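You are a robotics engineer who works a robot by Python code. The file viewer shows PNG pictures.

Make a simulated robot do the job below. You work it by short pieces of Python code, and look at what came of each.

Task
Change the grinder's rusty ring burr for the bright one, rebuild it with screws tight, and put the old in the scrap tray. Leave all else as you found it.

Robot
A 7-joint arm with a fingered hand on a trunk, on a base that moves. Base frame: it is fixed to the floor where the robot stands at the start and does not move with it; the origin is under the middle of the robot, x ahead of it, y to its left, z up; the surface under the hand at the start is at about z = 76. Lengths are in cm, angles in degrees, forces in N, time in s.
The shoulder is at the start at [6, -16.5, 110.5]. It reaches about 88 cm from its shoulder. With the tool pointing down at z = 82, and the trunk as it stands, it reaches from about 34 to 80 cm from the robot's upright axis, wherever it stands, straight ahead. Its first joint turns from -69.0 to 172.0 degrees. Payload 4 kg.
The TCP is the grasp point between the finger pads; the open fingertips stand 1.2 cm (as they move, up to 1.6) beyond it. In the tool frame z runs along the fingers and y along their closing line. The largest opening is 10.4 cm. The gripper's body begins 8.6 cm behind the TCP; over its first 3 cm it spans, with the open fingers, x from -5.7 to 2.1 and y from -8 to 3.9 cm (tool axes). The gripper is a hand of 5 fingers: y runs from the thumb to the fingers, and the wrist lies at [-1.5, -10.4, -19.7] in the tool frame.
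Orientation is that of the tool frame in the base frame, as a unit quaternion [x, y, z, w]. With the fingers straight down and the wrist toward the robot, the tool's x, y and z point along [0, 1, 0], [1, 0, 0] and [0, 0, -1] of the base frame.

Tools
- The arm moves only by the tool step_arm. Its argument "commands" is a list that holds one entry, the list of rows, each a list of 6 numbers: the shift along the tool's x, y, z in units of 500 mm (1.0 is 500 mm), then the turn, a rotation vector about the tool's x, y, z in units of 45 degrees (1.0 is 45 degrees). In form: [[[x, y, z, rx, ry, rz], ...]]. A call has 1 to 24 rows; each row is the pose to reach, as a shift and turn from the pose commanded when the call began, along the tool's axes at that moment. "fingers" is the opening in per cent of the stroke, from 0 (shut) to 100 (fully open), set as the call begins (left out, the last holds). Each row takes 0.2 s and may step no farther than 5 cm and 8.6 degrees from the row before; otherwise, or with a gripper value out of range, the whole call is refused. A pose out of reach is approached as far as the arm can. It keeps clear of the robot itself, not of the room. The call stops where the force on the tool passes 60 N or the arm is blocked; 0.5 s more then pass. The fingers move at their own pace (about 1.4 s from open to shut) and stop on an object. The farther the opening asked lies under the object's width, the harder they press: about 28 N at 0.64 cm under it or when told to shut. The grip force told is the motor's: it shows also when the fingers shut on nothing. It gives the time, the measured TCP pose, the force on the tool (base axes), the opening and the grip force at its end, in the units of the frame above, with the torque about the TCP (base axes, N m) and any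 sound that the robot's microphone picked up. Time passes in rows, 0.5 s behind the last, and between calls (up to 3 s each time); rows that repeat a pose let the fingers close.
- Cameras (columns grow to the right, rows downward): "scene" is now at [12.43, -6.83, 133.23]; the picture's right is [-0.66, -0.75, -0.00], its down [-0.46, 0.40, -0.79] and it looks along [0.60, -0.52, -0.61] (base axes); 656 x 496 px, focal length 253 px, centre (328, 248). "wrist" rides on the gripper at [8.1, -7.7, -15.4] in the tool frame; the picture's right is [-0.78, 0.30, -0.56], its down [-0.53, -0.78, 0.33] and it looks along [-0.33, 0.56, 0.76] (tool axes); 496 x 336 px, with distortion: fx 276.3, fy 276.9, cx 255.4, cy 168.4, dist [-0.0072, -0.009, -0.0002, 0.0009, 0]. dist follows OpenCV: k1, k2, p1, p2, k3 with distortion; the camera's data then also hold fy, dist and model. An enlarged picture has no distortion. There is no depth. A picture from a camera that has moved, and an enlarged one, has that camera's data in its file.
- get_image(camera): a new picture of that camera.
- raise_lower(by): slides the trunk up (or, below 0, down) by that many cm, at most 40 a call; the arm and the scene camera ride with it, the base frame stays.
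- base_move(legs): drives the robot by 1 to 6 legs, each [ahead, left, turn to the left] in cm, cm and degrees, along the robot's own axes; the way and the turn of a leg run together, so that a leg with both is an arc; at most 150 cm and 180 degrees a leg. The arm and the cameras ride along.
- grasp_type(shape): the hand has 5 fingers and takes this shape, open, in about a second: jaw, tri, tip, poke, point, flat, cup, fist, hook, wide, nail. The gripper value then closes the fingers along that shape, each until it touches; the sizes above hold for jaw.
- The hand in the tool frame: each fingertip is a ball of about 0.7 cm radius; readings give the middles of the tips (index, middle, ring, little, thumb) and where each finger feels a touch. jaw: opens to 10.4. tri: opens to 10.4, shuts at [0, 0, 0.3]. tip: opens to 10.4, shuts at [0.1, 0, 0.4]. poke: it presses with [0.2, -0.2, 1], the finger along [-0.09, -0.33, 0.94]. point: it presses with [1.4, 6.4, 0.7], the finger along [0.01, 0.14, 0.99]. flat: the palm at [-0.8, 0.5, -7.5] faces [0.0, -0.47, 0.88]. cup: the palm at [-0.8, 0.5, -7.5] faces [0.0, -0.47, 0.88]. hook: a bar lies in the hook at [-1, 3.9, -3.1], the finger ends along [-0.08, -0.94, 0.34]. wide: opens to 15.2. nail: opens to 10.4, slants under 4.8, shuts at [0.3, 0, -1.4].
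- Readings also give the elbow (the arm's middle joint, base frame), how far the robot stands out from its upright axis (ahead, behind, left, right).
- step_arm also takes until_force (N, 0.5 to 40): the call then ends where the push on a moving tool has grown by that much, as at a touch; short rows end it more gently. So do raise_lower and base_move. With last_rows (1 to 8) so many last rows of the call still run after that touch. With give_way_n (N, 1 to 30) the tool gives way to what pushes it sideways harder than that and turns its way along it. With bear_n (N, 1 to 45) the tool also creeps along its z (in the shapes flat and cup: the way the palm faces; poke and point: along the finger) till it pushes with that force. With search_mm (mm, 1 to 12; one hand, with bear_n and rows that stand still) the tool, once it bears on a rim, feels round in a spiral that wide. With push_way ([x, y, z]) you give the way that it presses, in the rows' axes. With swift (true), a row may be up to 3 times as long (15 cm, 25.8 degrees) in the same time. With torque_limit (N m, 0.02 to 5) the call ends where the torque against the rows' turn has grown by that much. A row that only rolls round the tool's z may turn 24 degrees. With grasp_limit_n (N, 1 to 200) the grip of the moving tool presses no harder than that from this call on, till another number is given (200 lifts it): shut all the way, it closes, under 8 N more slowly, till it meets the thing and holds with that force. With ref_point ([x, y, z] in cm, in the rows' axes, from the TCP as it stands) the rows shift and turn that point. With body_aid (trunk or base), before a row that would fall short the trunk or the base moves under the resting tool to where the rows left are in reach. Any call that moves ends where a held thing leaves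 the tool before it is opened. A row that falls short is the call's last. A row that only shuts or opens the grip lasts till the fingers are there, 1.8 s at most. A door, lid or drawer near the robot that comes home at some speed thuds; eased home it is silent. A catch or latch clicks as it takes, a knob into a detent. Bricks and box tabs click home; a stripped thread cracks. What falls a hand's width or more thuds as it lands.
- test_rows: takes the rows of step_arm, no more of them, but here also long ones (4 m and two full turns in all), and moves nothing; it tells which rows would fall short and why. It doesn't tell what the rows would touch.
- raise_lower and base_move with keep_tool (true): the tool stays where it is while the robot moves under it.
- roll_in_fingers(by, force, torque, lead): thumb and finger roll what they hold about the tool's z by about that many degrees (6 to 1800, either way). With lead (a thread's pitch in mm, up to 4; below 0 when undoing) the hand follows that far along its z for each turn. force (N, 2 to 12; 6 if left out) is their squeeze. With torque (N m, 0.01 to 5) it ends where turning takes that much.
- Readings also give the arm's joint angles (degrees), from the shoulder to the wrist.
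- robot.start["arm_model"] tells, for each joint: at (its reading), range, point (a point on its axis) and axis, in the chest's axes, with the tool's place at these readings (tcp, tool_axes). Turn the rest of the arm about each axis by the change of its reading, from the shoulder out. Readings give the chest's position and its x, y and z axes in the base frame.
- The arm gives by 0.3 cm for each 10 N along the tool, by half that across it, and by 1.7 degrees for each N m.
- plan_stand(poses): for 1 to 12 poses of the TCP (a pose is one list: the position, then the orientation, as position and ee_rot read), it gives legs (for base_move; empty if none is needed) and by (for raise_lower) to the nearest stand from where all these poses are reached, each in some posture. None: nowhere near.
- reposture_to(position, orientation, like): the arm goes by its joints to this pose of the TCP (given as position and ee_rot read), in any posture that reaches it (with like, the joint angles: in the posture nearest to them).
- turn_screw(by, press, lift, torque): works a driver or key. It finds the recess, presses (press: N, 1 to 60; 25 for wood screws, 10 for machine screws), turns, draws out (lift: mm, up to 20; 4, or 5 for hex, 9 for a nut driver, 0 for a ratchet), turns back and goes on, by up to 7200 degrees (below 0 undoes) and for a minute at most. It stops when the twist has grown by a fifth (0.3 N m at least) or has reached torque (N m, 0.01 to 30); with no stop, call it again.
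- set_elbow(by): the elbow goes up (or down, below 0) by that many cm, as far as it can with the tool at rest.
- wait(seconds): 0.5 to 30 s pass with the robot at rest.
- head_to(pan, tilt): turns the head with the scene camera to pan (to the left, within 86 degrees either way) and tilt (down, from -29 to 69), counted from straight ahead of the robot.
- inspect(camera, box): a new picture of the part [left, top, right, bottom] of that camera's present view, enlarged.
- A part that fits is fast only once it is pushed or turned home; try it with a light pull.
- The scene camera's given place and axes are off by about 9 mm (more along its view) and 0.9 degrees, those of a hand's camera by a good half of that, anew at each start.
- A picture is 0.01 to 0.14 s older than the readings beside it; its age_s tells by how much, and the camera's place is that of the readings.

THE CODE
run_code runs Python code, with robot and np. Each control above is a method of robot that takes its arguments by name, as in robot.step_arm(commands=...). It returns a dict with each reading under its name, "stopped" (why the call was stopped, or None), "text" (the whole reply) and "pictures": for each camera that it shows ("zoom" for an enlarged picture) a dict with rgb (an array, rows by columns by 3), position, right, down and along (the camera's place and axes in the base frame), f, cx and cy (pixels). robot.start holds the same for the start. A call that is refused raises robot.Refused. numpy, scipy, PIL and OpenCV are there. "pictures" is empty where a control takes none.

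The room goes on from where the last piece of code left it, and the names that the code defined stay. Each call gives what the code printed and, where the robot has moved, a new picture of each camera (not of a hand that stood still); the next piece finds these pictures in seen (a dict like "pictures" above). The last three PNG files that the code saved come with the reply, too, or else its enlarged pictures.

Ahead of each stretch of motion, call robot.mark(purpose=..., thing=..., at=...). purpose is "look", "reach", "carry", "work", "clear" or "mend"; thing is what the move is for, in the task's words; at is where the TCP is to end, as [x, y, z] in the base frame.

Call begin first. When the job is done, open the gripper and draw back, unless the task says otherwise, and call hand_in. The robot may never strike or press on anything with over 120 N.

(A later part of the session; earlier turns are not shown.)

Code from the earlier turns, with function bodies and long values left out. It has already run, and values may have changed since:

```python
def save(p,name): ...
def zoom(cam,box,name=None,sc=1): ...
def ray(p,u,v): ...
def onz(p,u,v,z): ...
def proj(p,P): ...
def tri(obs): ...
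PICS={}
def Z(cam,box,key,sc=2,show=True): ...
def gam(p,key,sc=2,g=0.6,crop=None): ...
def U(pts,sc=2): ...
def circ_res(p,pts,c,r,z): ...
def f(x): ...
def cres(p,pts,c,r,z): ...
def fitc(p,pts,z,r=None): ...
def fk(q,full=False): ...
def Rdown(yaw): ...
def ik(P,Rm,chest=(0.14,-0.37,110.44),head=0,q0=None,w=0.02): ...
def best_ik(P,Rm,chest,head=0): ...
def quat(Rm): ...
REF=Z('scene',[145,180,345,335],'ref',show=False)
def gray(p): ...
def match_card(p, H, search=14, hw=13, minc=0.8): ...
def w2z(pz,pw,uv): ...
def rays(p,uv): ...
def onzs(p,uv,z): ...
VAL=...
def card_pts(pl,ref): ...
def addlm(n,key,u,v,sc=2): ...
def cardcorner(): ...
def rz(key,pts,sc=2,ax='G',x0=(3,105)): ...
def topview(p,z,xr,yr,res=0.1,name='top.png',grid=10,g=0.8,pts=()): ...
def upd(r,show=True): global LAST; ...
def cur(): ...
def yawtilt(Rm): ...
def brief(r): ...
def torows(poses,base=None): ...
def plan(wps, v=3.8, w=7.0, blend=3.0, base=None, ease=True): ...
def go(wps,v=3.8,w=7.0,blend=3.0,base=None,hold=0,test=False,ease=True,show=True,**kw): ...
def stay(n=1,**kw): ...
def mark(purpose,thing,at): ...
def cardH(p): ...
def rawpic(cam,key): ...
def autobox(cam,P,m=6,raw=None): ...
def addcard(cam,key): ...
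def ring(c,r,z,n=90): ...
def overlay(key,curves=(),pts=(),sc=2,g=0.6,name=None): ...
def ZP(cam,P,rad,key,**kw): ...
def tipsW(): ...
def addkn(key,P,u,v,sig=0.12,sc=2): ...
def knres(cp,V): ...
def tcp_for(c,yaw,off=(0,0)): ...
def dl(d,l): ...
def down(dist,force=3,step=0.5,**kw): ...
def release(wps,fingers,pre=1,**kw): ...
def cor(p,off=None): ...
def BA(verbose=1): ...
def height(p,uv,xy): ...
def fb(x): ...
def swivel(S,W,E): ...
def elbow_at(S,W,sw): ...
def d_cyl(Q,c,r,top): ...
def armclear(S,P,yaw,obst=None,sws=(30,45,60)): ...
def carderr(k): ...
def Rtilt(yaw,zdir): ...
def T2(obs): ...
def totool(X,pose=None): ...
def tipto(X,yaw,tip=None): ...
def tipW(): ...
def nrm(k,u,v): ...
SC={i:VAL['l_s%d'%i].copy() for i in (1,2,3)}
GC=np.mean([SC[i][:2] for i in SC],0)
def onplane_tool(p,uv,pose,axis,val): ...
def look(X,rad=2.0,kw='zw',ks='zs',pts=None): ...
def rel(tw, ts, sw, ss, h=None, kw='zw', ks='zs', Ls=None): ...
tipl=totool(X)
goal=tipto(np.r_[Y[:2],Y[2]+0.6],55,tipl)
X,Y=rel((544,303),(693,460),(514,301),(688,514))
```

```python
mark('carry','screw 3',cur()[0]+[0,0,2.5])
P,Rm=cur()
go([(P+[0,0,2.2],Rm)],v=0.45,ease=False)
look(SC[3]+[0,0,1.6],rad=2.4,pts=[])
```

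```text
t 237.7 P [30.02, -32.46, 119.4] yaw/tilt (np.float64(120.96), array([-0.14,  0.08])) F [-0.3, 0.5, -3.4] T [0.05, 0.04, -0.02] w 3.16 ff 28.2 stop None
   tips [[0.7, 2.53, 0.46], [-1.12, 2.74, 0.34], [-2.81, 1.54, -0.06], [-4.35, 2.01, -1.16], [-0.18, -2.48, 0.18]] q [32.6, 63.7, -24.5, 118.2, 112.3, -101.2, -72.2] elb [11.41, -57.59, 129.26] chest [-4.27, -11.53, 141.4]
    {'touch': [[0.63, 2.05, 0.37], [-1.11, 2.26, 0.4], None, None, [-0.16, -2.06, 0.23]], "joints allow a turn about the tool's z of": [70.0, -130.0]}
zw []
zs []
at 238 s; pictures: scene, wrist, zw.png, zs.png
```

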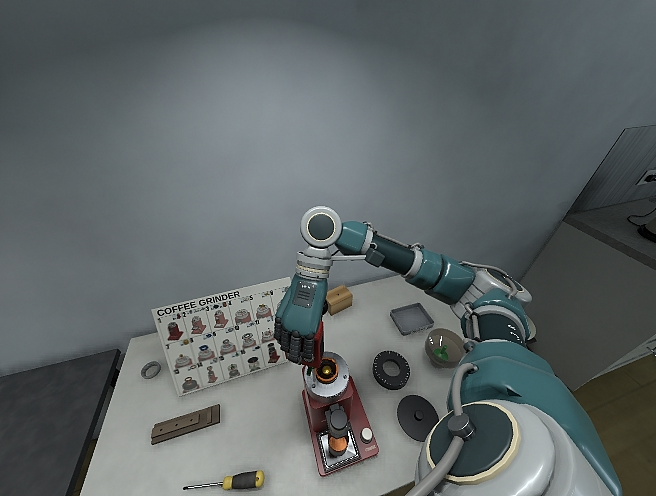

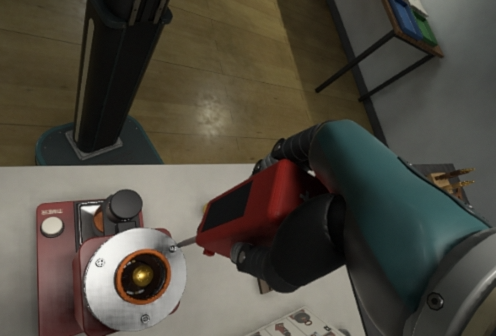

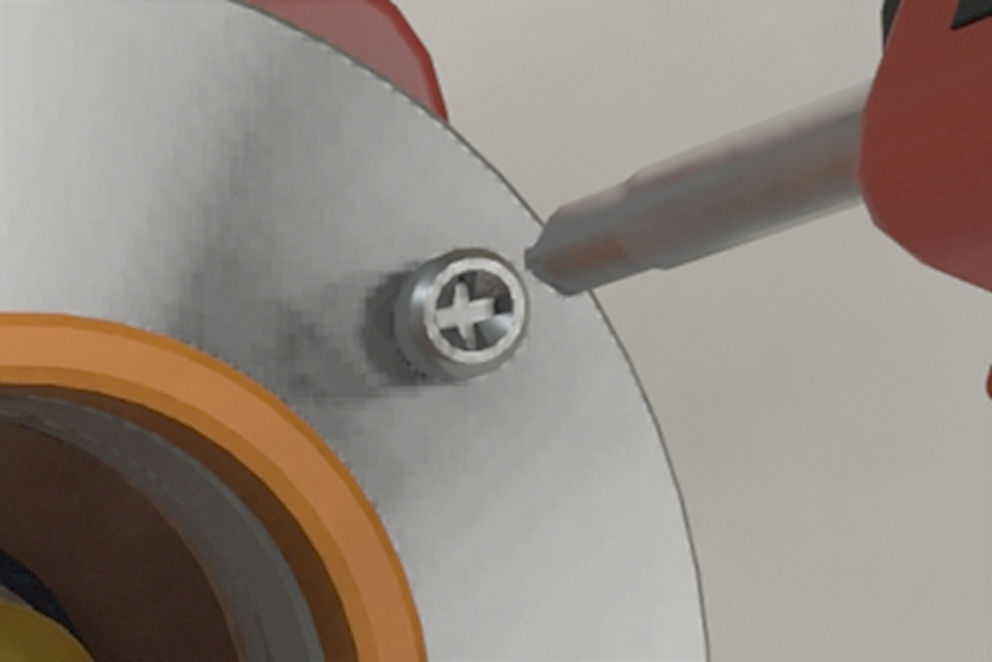

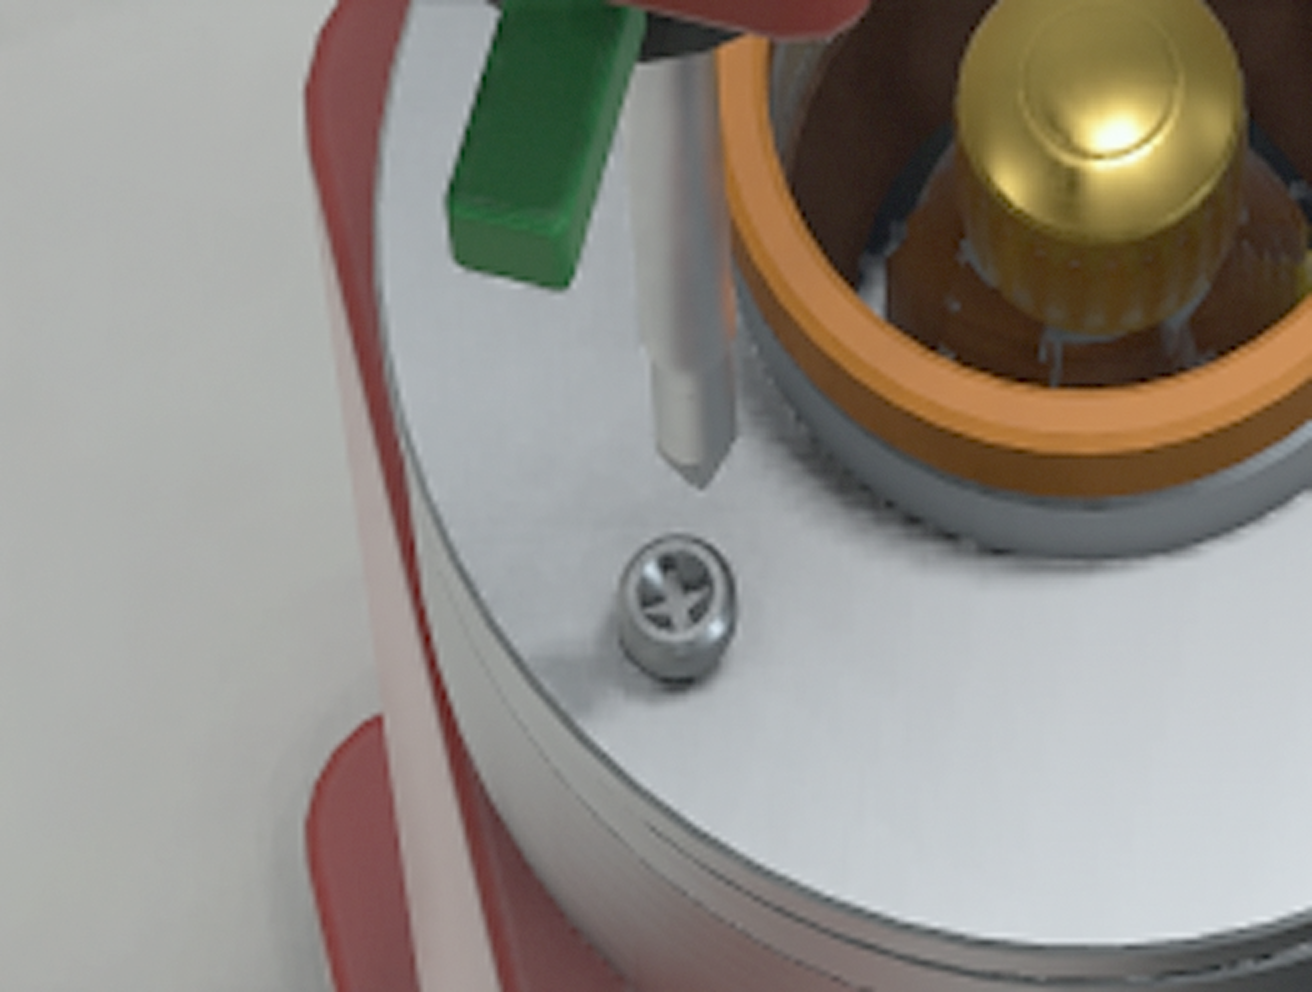

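```python
X,Y=rel((527,268),(700,488),(477,309),(676,592))
# rise from the scene camera alone, on the screw's axis
pc=cor(PICS['zs']);print(height(pc,(676,592),SC[3]))
ZP('scene',(*GC,100),7,'s17');overlay('s17',pts=[SC[i] for i in SC])
ZP('wrist',(*GC,100),6.3,'w17');overlay('w17',pts=[SC[i] for i in SC])
# card icon of the screw
o,d=rays(cor(REF),[(503,187)]);pl=VAL['card'];n=np.array([1,pl[0],pl[1]]);Pi=o+d[0]*(pl[2]-o@n)/(d[0]@n)
ZP('scene',Pi-[0,0,1.5],2.5,'z');gam(PICS['z'],'z')
```

```text
tip [ 30.14 -32.45 102.77] 0.04 target [ 30.33 -32.28 100.96] 0.03 diff [-0.19 -0.16  1.81] tip in tool [-0.13 -0.09 16.63]
[ 30.58 -32.42 100.32]
at 238 s; pictures: s17.png, w17.png, z.png
```

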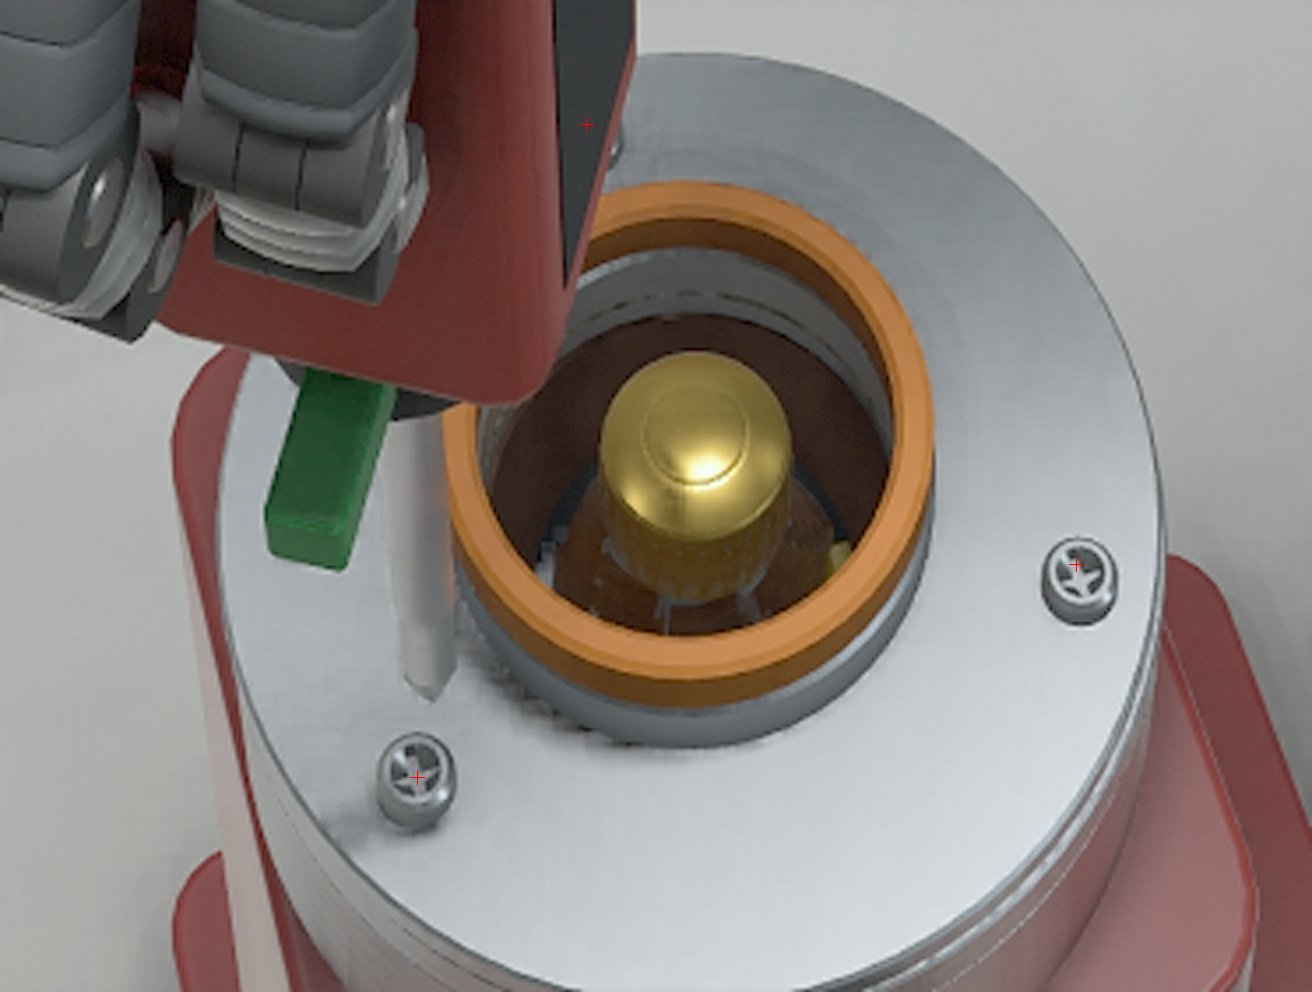

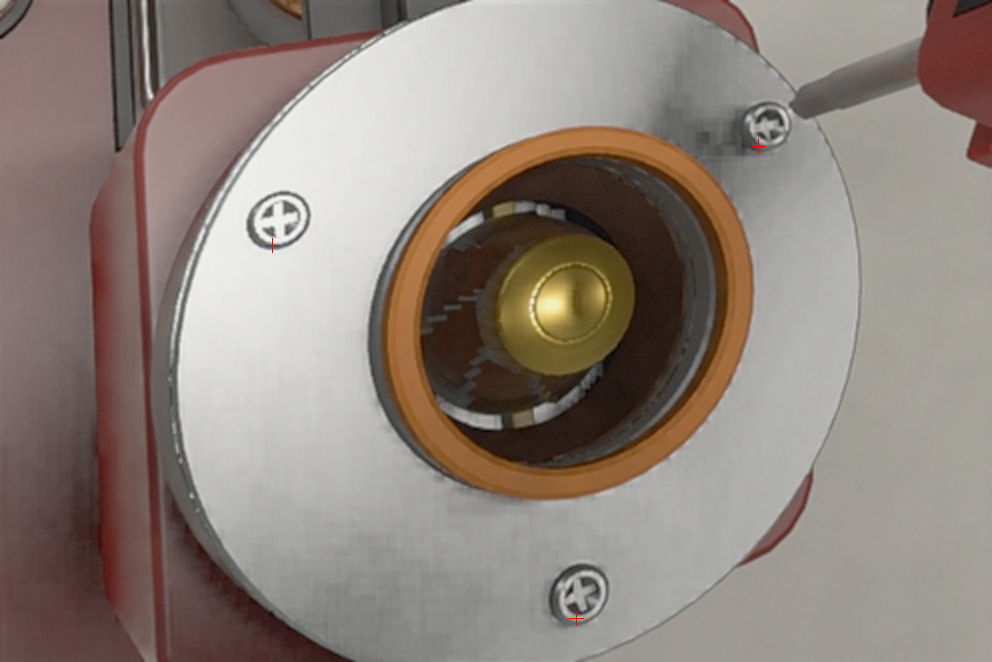

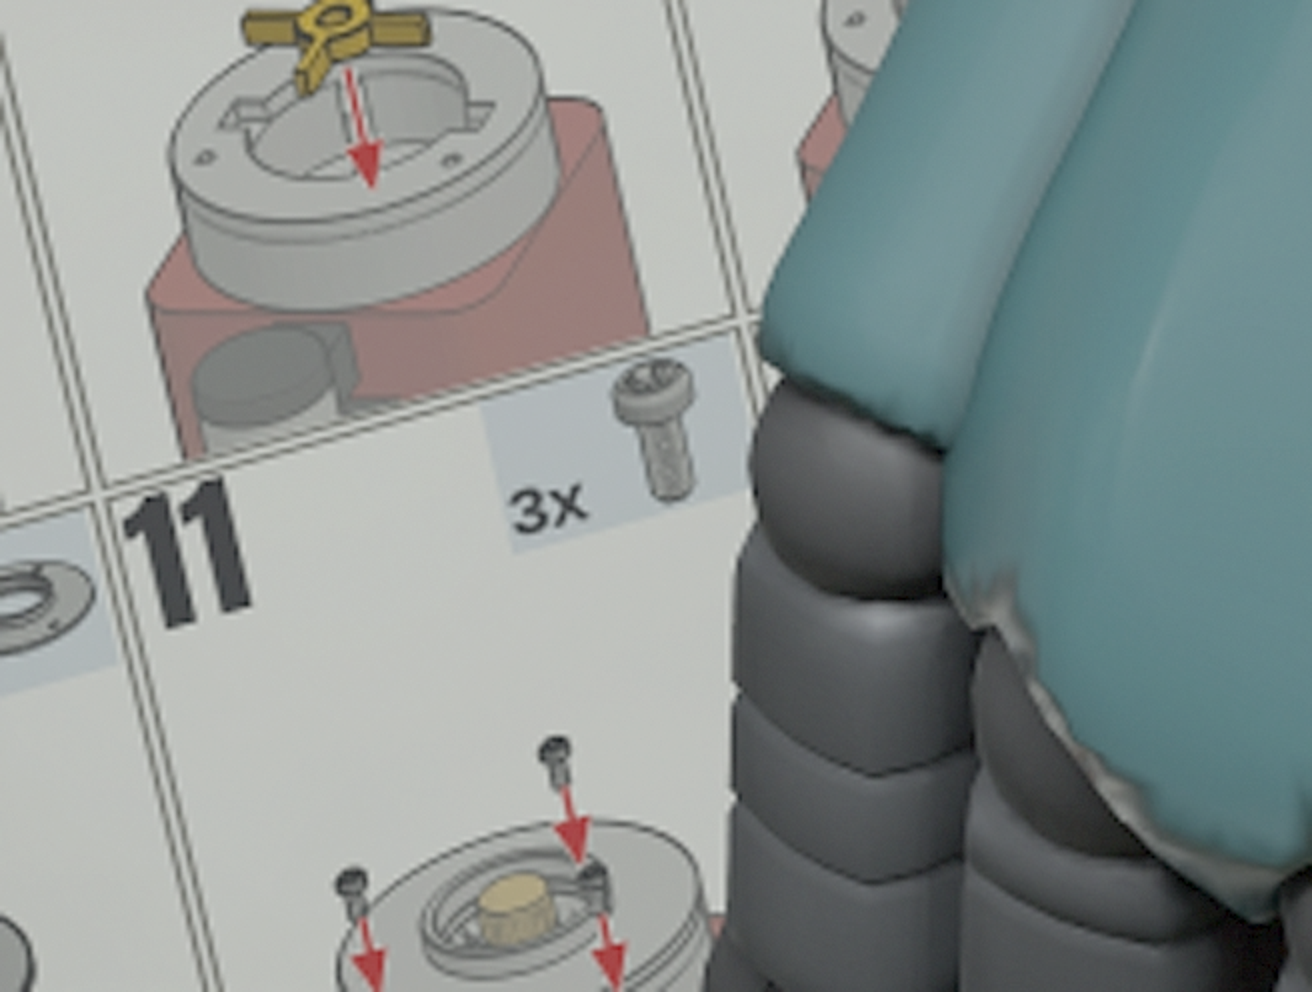

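```python
addlm('s1','w17',580,593);addlm('s2','w17',281,219);addlm('s2','s17',1080,570)
BA()
X,Y=rel((527,268),(700,488),(477,309),(676,592))
```

```text
scene [-0.36  0.13  0.33 -1.36 -0.08 -0.25 -0.48] +- [0.05 0.07 0.15 0.05 0.04 0.03 0.23]
wrist [ 0.24 -0.   -0.94  0.02 -0.07  0.23 -0.37] +- [0.04 0.04 0.11 0.05 0.04 0.05 0.22]
card [-0.4  -0.63 17.42]; zt [76.05]; ax_G [ 30.98 -37.06]; c_lidtop [  6.04 112.22]; c_coltop [  6.1  101.51]; c_colbot [ 6.06 98.62]; c_knobbot [  1.17 112.21]; c_hoprim [  6.04 111.74]; ax_H [ 16.57 -76.07]; c_hrimT [ 5.96 87.76]; ax_C [ 31.09 -37.07]; c_col2 [  6.16 101.44]; l_h1 [57.31  2.96 77.95]; l_h2 [55.76 -0.7  77.92]; l_h3 [54.19 -4.39 77.9 ]; l_rackFR [ 49.01 -10.29  76.03]; l_stemT [ 16.67 -76.07  86.39]; l_s1 [ 35.   -38.75 100.52]; l_s2 [ 27.17 -39.63 100.46]; l_s3 [ 30.48 -32.44 100.14]; l_bBL [ 62.31 -61.86  83.15]; l_bFL [ 55.6  -60.8   83.09]; l_bFR [ 53.87 -70.96  82.97]; l_bhole [ 58.51 -66.49  82.65]; l_bFLb [ 55.67 -60.81  76.07]; l_barend [ 55.45 -66.06  86.48]; l_dtop [ 57.83 -66.32  98.82]
cost 129.6 {'ps': 1.0, 'l_rackFR_s0_rack': 0.8, 'l_rackFR_w1_rack': 0.8, 'l_stemT_s7_hop': 1.0, 'l_s1_w15': 1.7, 'l_s1_w17': 1.2, 'l_s2_w15': 2.5, 'l_s2_w17': 1.1, 'l_bBL_s3_drv': 1.3, 'l_bBL_s11_drv': 1.2, 'l_bBL_w11_drv': 0.9, 'l_bBL_w12_drv': 1.2, 'l_bBL_s14': 1.2, 'l_bFL_s3_drv': 1.1, 'l_bhole_w14': 1.0, 'l_bFLb_s3_drv': 0.8, 'l_dtop_s3_drv': 1.4, 'l_dtop_s12_drv': 1.4, 'c_lidtop_s0_lid': 1.3, 'c_lidtop_w0_lid': 1.2, 'c_coltop_w4_hop': 1.2, 'c_colbot_w1_lid': 1.6, 'c_hrimT_w7_hop': 0.8, 'c_col2_w8_col': 0.9, 'c_col2_s5_col': 1.4, 'kn0': 1.1, 'kn1': 1.5, 'kn7': 1.0, 'kn10': 0.8, 'kn11': 0.9, 'kn13': 0.9, 'kn14': 1.0}
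tip [ 30.15 -32.48 102.6 ] 0.01 target [ 30.34 -32.32 100.78] 0.0 diff [-0.19 -0.17  1.81] tip in tool [-0.12 -0.12 16.8 ]
at 238 s; pictures: none, as the robot has not moved
```

```python
mark('mend','screw 3',cur()[0]-[0,0,2.1])
P,Rm=cur();TIP=totool(X)
go([(P+(Y-X)+[0,0,0.45],Rm)],v=0.7)
look(Y,pts=[])
```

```text
t 238.9 P [30.41, -32.38, 117.98] yaw/tilt (np.float64(120.96), array([-0.28,  0.16])) F [0.2, -0.2, -3.6] T [-0.04, 0.02, -0.01] w 3.16 ff 28.3 stop None
   tips [[0.7, 2.53, 0.46], [-1.12, 2.74, 0.34], [-2.81, 1.54, -0.06], [-4.35, 2.01, -1.16], [-0.18, -2.48, 0.18]] q [31.3, 63.0, -25.3, 117.6, 110.4, -100.3, -73.4] elb [11.59, -57.44, 128.57] chest [-4.26, -11.52, 141.4]
    {'touch': [[0.62, 2.1, 0.46], [-1.1, 2.29, 0.33], None, None, [-0.13, -2.01, 0.16]], "joints allow a turn about the tool's z of": [70.0, -130.0]}
zw []
zs []
at 239 s; pictures: scene, wrist, zw.png, zs.png
```

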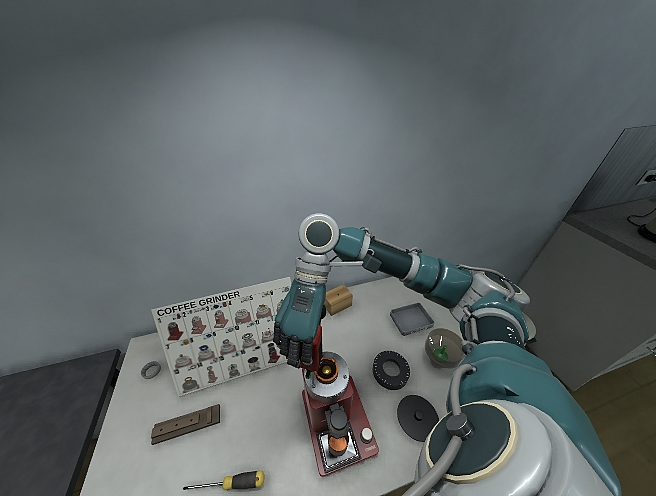

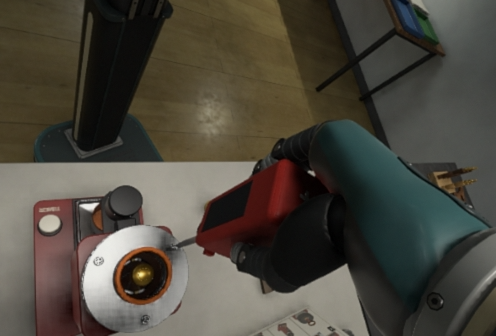

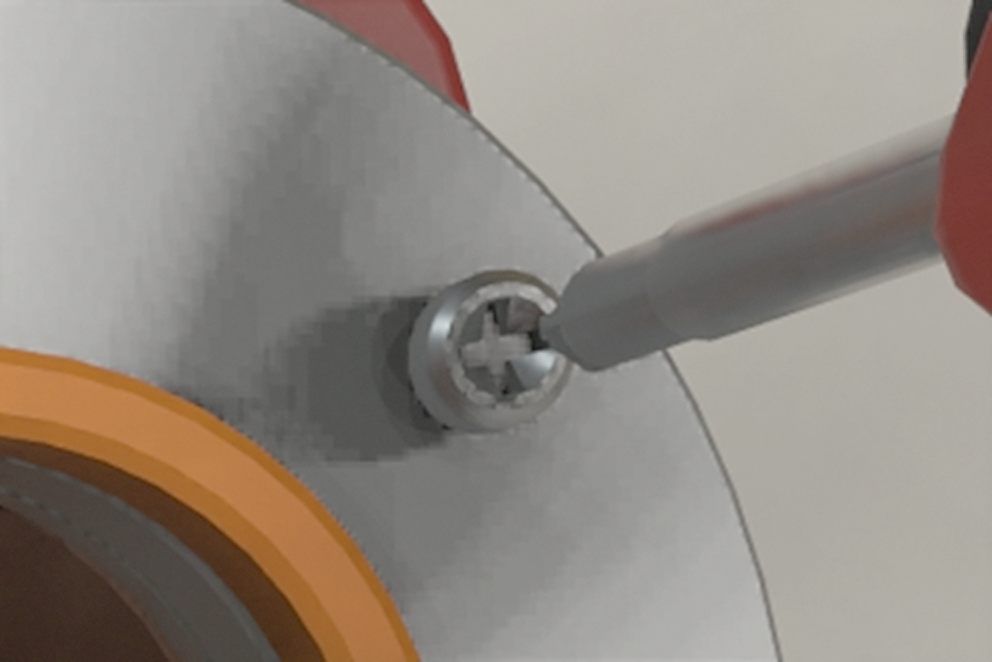

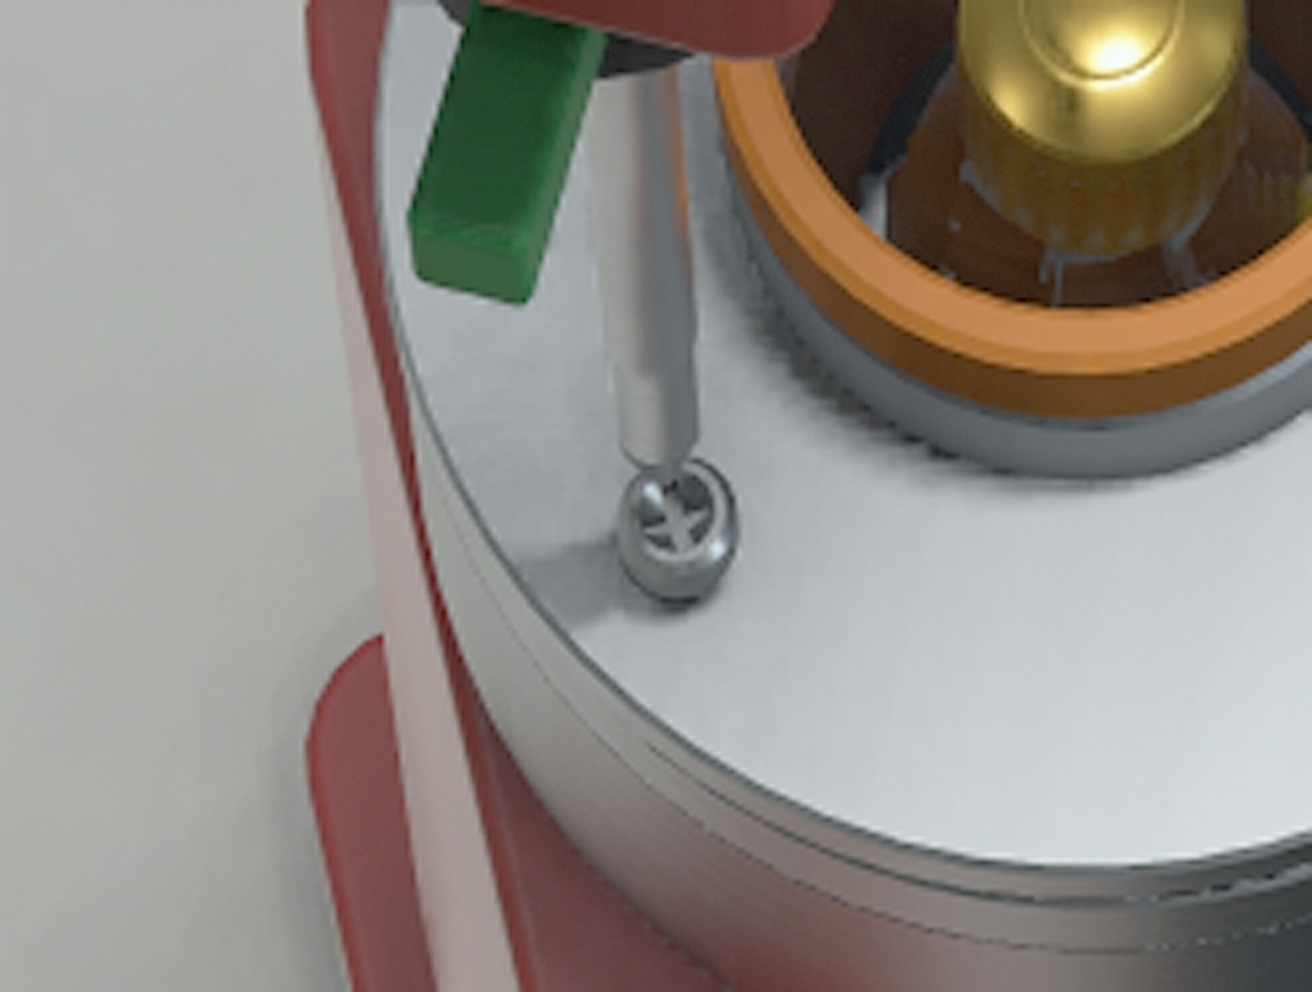

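```python
X,Y=rel((541,333),(663,478),(506,345),(676,512))
P,Rm=cur();d=(Y-X)
ps=[(P+[d[0]*0.6,d[1]*0.6,d[2]*0.5],Rm),(P+[d[0]*0.6,d[1]*0.6,d[2]-0.1],Rm)]
ps+=[ps[-1]]*14
r=upd(robot.step_arm(commands=[torows(ps)],bear_n=12))
look(Y,pts=[])
```

```text
tip [ 30.4  -32.3  101.23] 0.04 target [ 30.36 -32.34 100.7 ] 0.02 diff [0.04 0.04 0.53] tip in tool [-0.07 -0.01 16.75]
t 242.3 P [30.15, -32.37, 116.97] yaw/tilt (np.float64(120.96), array([-0.17,  0.19])) F [-0.4, -0.8, 8.8] T [0.03, 0.02, -0.02] w 3.17 ff 28.2 stop None
   tips [[0.7, 2.53, 0.46], [-1.12, 2.74, 0.34], [-2.81, 1.54, -0.06], [-4.35, 2.01, -1.16], [-0.18, -2.48, 0.18]] q [29.8, 63.0, -25.5, 117.2, 109.3, -99.4, -74.9] elb [10.99, -57.46, 128.33] chest [-4.31, -11.4, 141.38]
    {'mean force': [0.0, -0.11, 9.64], 'touch': [[0.63, 2.07, 0.37], [-1.09, 2.35, 0.44], None, None, [-0.15, -2.06, 0.21]], "joints allow a turn about the tool's z of": [70.0, -130.0]}
zw []
zs []
at 243 s; pictures: scene, wrist, zw.png, zs.png
```

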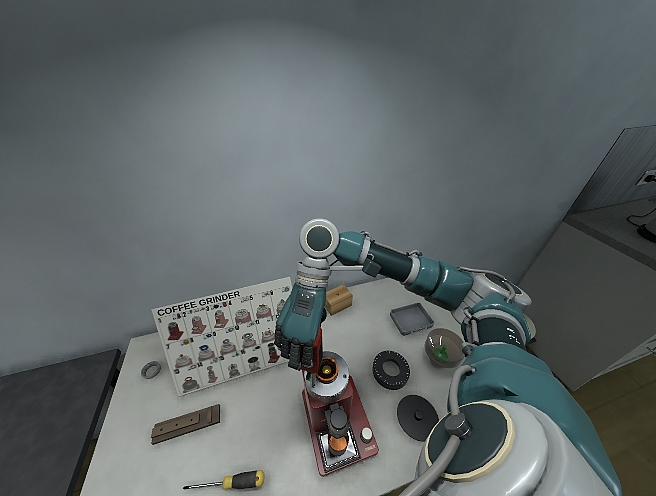

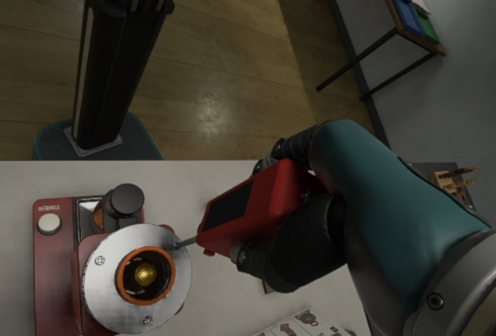

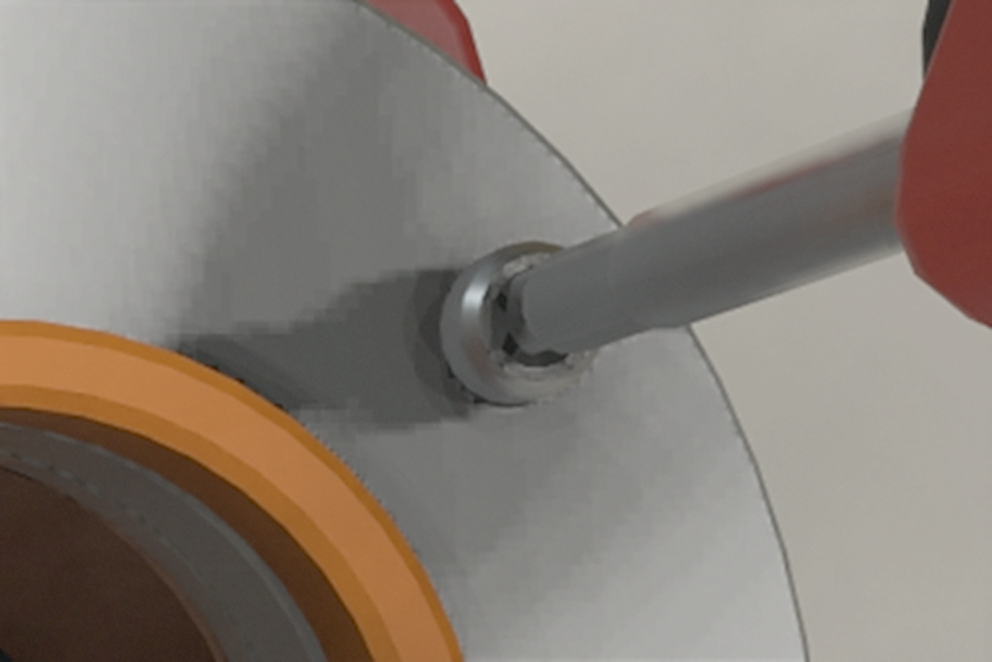

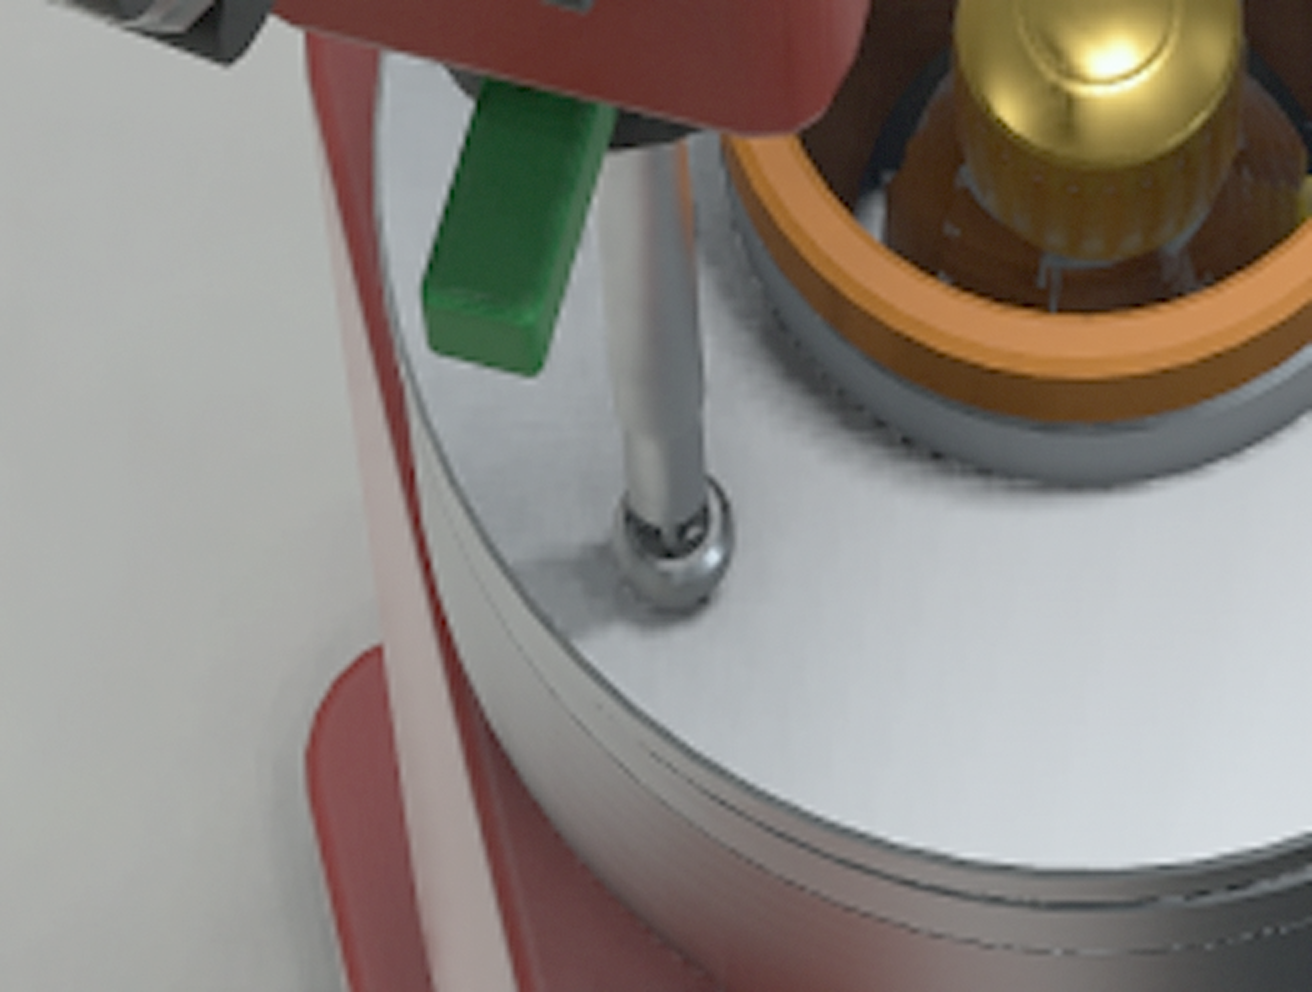

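```python
mark('carry','screw 3',cur()[0]+[0,0,2.5])
P,Rm=cur()
go([(P+[0,0,1.0],Rm)],v=0.15,ease=False,hold=2)
look(Y,pts=[])
```

```text
t 245.0 P [30.17, -32.54, 117.55] yaw/tilt (np.float64(120.96), array([-0.28,  0.16])) F [-0.8, 0.3, -3.5] T [0.02, -0.01, -0.01] w 3.15 ff 27.8 stop None
   tips [[0.7, 2.53, 0.46], [-1.12, 2.74, 0.34], [-2.81, 1.54, -0.06], [-4.35, 2.01, -1.16], [-0.18, -2.48, 0.18]] q [30.5, 63.3, -25.2, 117.6, 110.1, -99.9, -74.2] elb [11.23, -57.32, 128.52] chest [-4.4, -11.53, 141.4]
    {'mean force': [-0.18, 0.28, -3.32], 'touch': [[0.62, 2.12, 0.39], [-1.09, 2.32, 0.31], None, None, [-0.11, -1.97, 0.18]], "joints allow a turn about the tool's z of": [70.0, -130.0]}
zw []
zs []
at 245 s; pictures: scene, wrist, zw.png, zs.png
```

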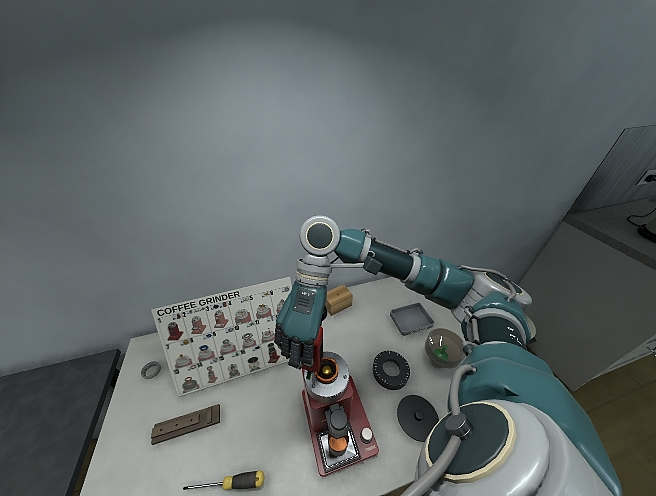

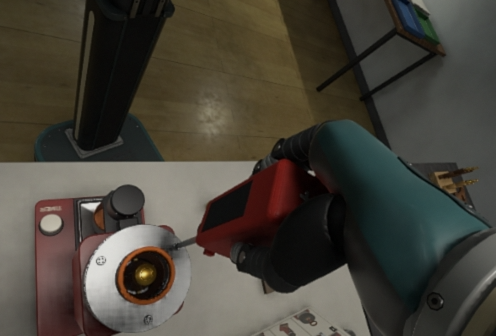

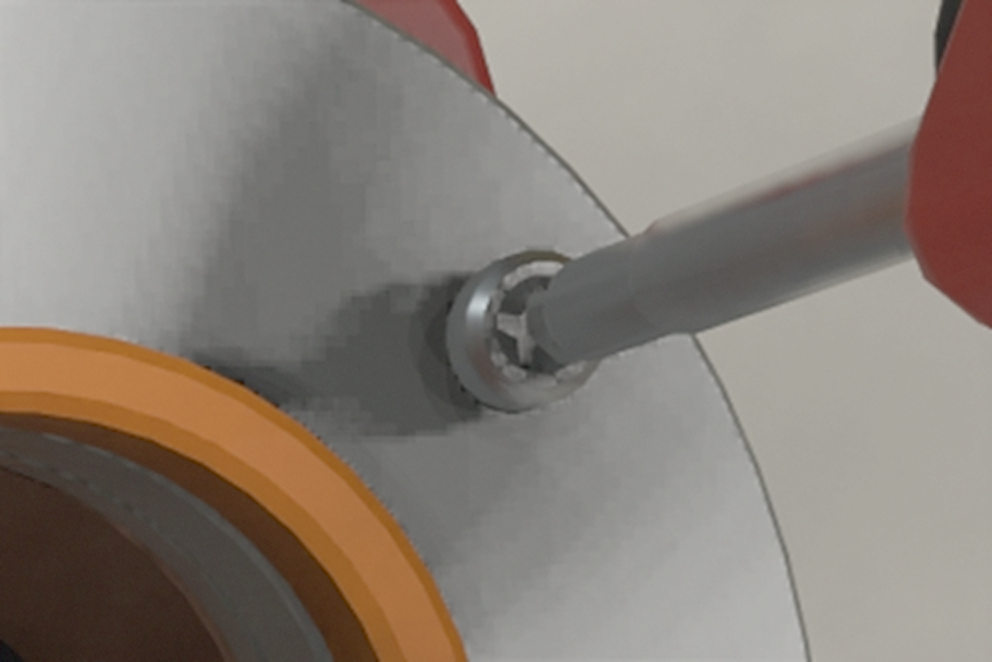

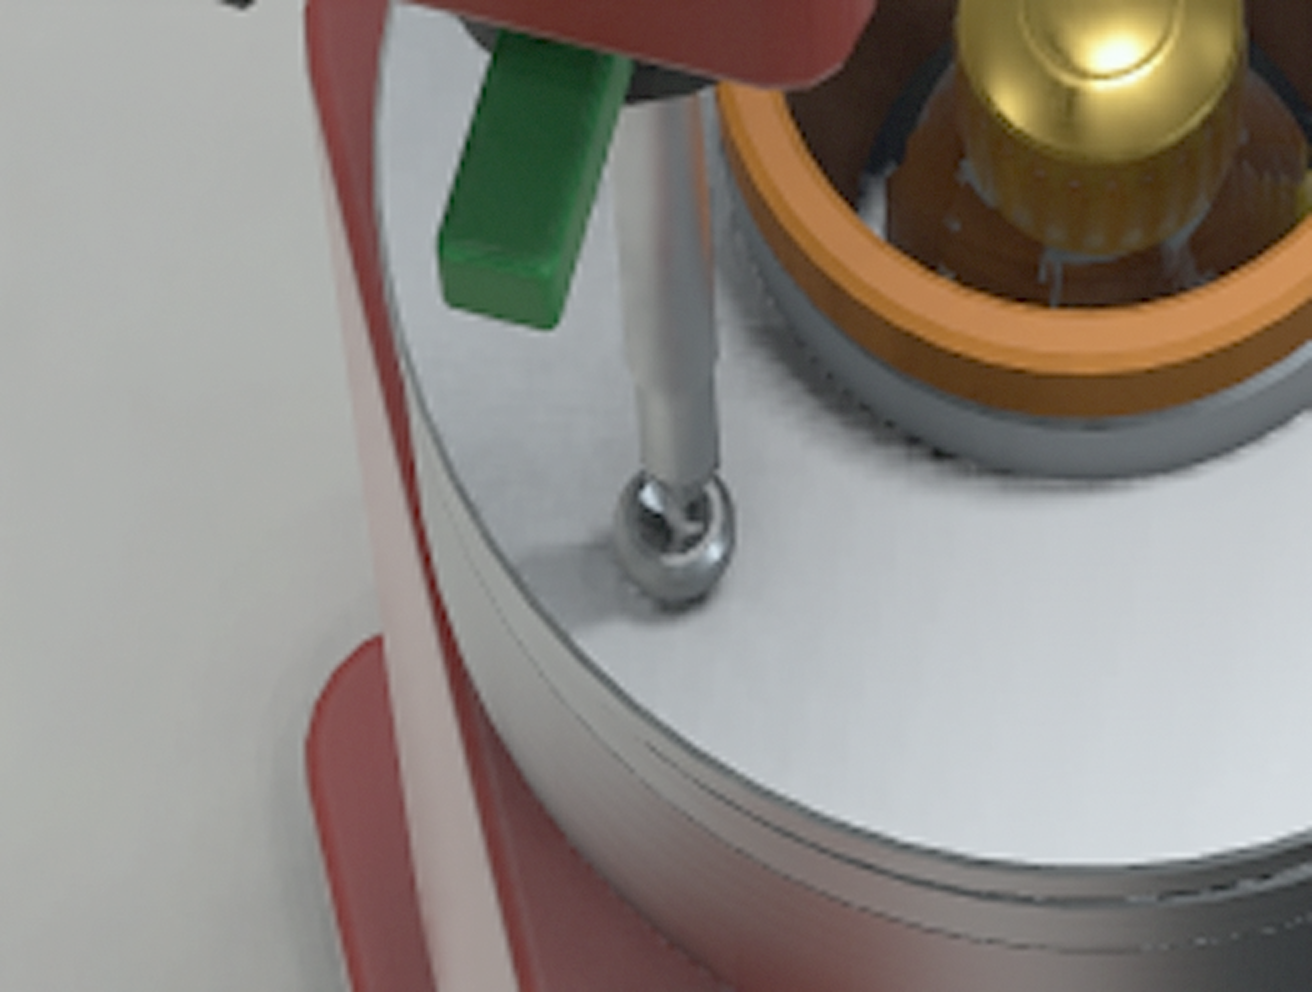

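```python
mark('mend','screw 3',cur()[0]+[0,0,0.6])
P,Rm=cur();TIP=np.array([-0.1,-0.05,16.78]);t0=tipW();print(t0)
Yh=np.array([30.38,-32.33,100.62])
wps=[tipto(t0+[0,0,0.9],118),tipto(Yh+[0,0,1.0],62),tipto(Yh+[0,0,0.65],60)]
go(wps,v=1.0,w=7,blend=0.3,hold=1)
look(Yh,pts=[tipW(),Yh])
```

```text
[ 30.2  -32.48 100.77]
t 248.2 P [30.39, -32.23, 117.99] yaw/tilt (np.float64(60.09), array([ 0.16, -0.28])) F [-0.8, -0.8, -3.1] T [0.02, 0.03, 0.01] w 3.15 ff 27.7 stop None
   tips [[0.7, 2.53, 0.46], [-1.12, 2.74, 0.34], [-2.81, 1.54, -0.06], [-4.35, 2.01, -1.16], [-0.18, -2.48, 0.18]] q [2.6, 103.0, -17.1, 135.9, 104.6, -36.1, -26.1] elb [3.06, -60.92, 148.77] chest [-4.39, -11.53, 141.44]
    {'touch': [[0.51, 2.06, 0.37], [-1.17, 2.31, 0.4], None, None, [-0.12, -1.96, 0.26]], "joints allow a turn about the tool's z of": [10.0, -190.0]}
zw [array([561., 331.]), array([516., 331.])]
zs [array([679., 458.]), array([684., 513.])]
at 248 s; pictures: scene, wrist, zw.png, zs.png
```

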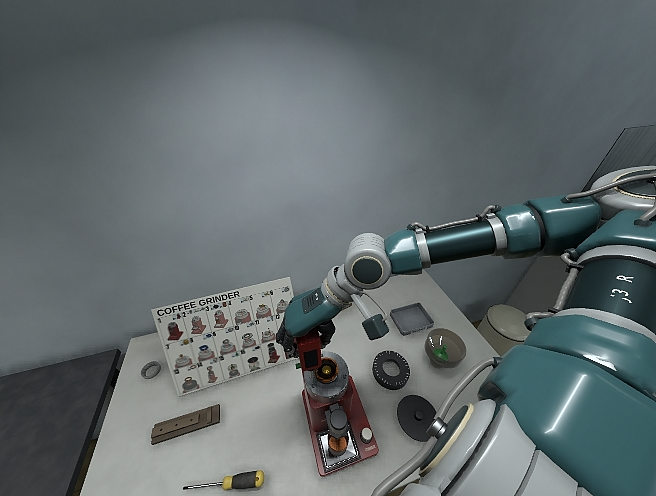

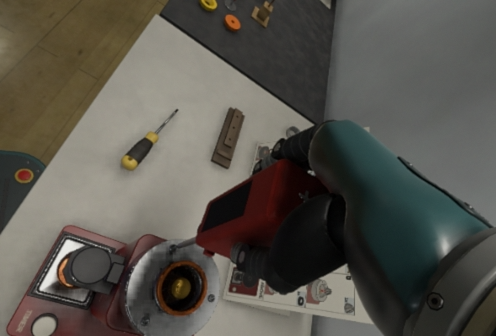

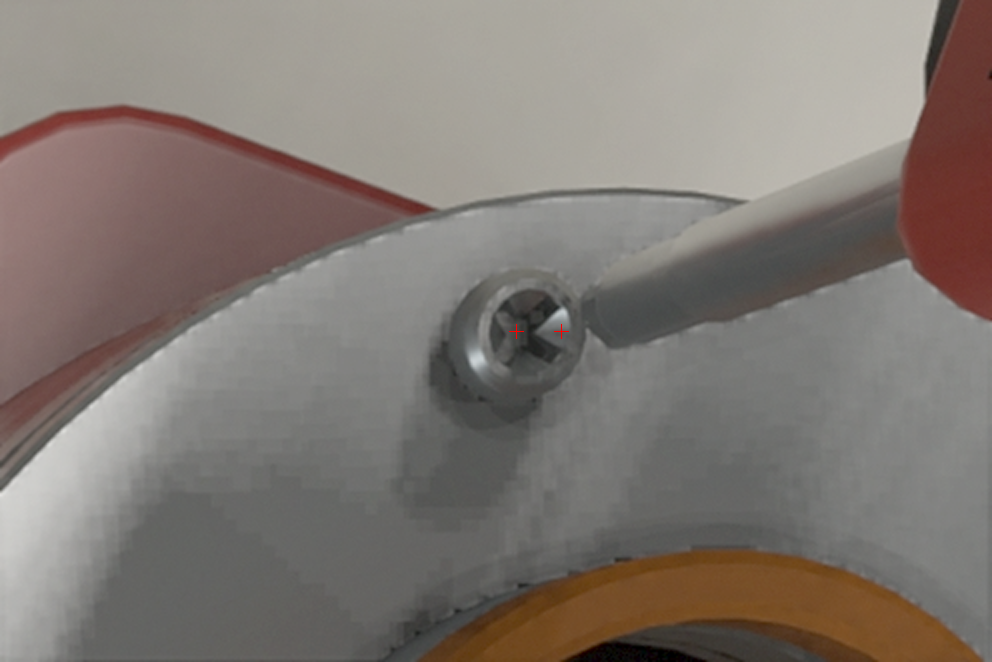

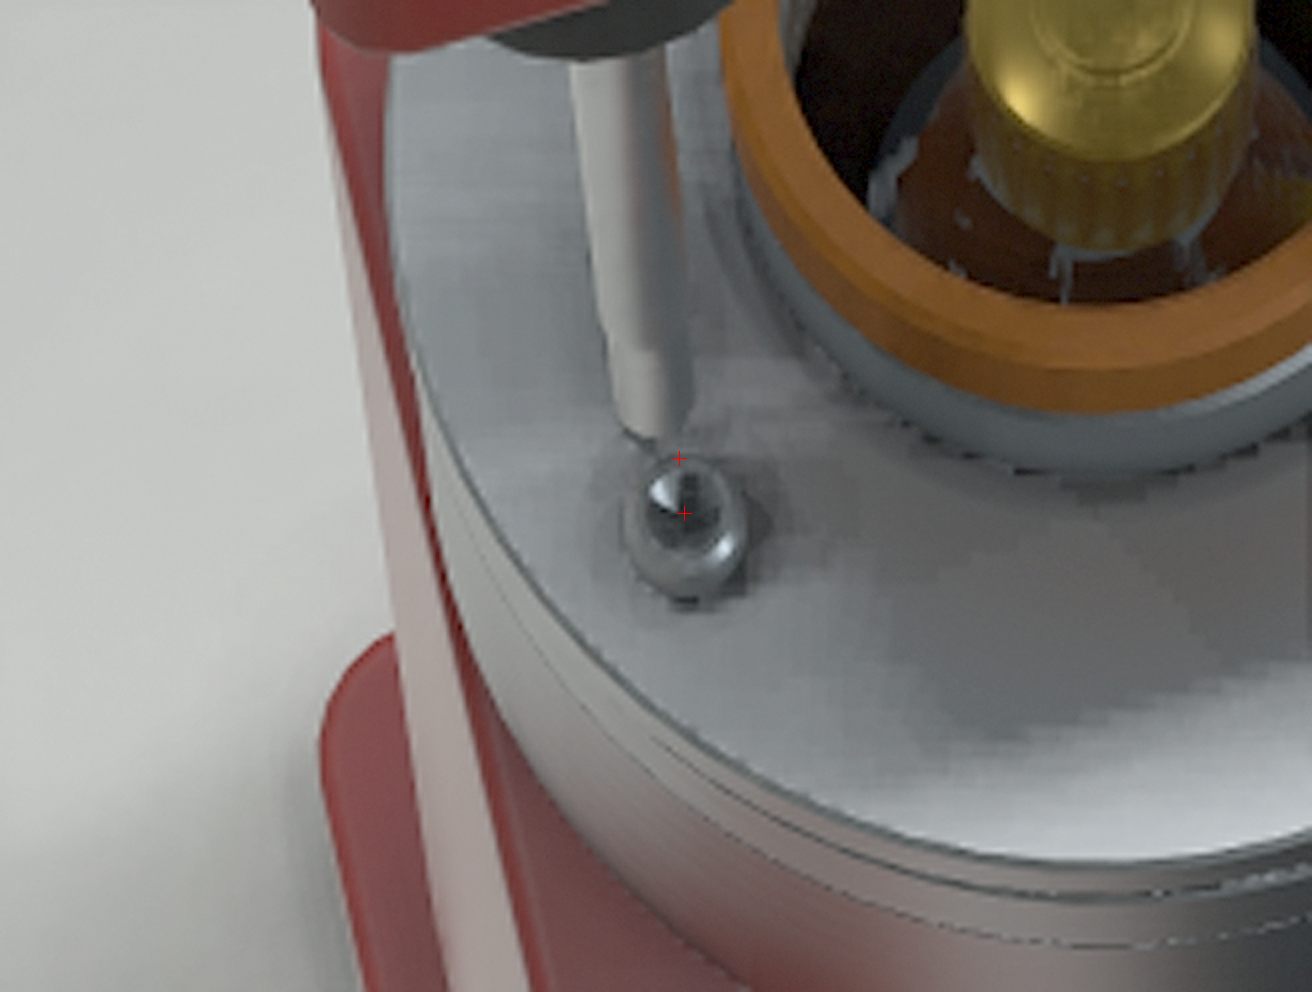

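```python
X,Y=rel((578,318),(660,452),(530,328),(684,511))
P,Rm=cur();d=Y-X
go([(P+[d[0]*0.8,d[1]*0.8,min(0,d[2]+0.55)],Rm)],v=1,ease=False,hold=1)
look(Yh,pts=[])
```

```text
tip [ 30.62 -32.32 101.21] 0.0 target [ 30.41 -32.32 100.68] 0.04 diff [0.21 0.   0.53] tip in tool [-0.17  0.08 16.78]
t 248.6 P [30.11, -31.96, 118.03] yaw/tilt (np.float64(60.09), array([ 0.16, -0.28])) F [-0.3, -0.5, -2.6] T [0.0, 0.01, -0.01] w 3.15 ff 28.3 stop None
   tips [[0.7, 2.53, 0.46], [-1.12, 2.74, 0.34], [-2.81, 1.54, -0.06], [-4.35, 2.01, -1.16], [-0.18, -2.48, 0.18]] q [2.7, 103.2, -17.4, 136.3, 104.4, -35.7, -25.8] elb [3.1, -60.7, 148.26] chest [-4.4, -11.53, 141.44]
    {'touch': [[0.63, 2.07, 0.43], [-1.16, 2.24, 0.47], None, None, [-0.13, -2.0, 0.22]], "joints allow a turn about the tool's z of": [10.0, -190.0]}
zw []
zs []
at 249 s; pictures: scene, wrist, zw.png, zs.png
```

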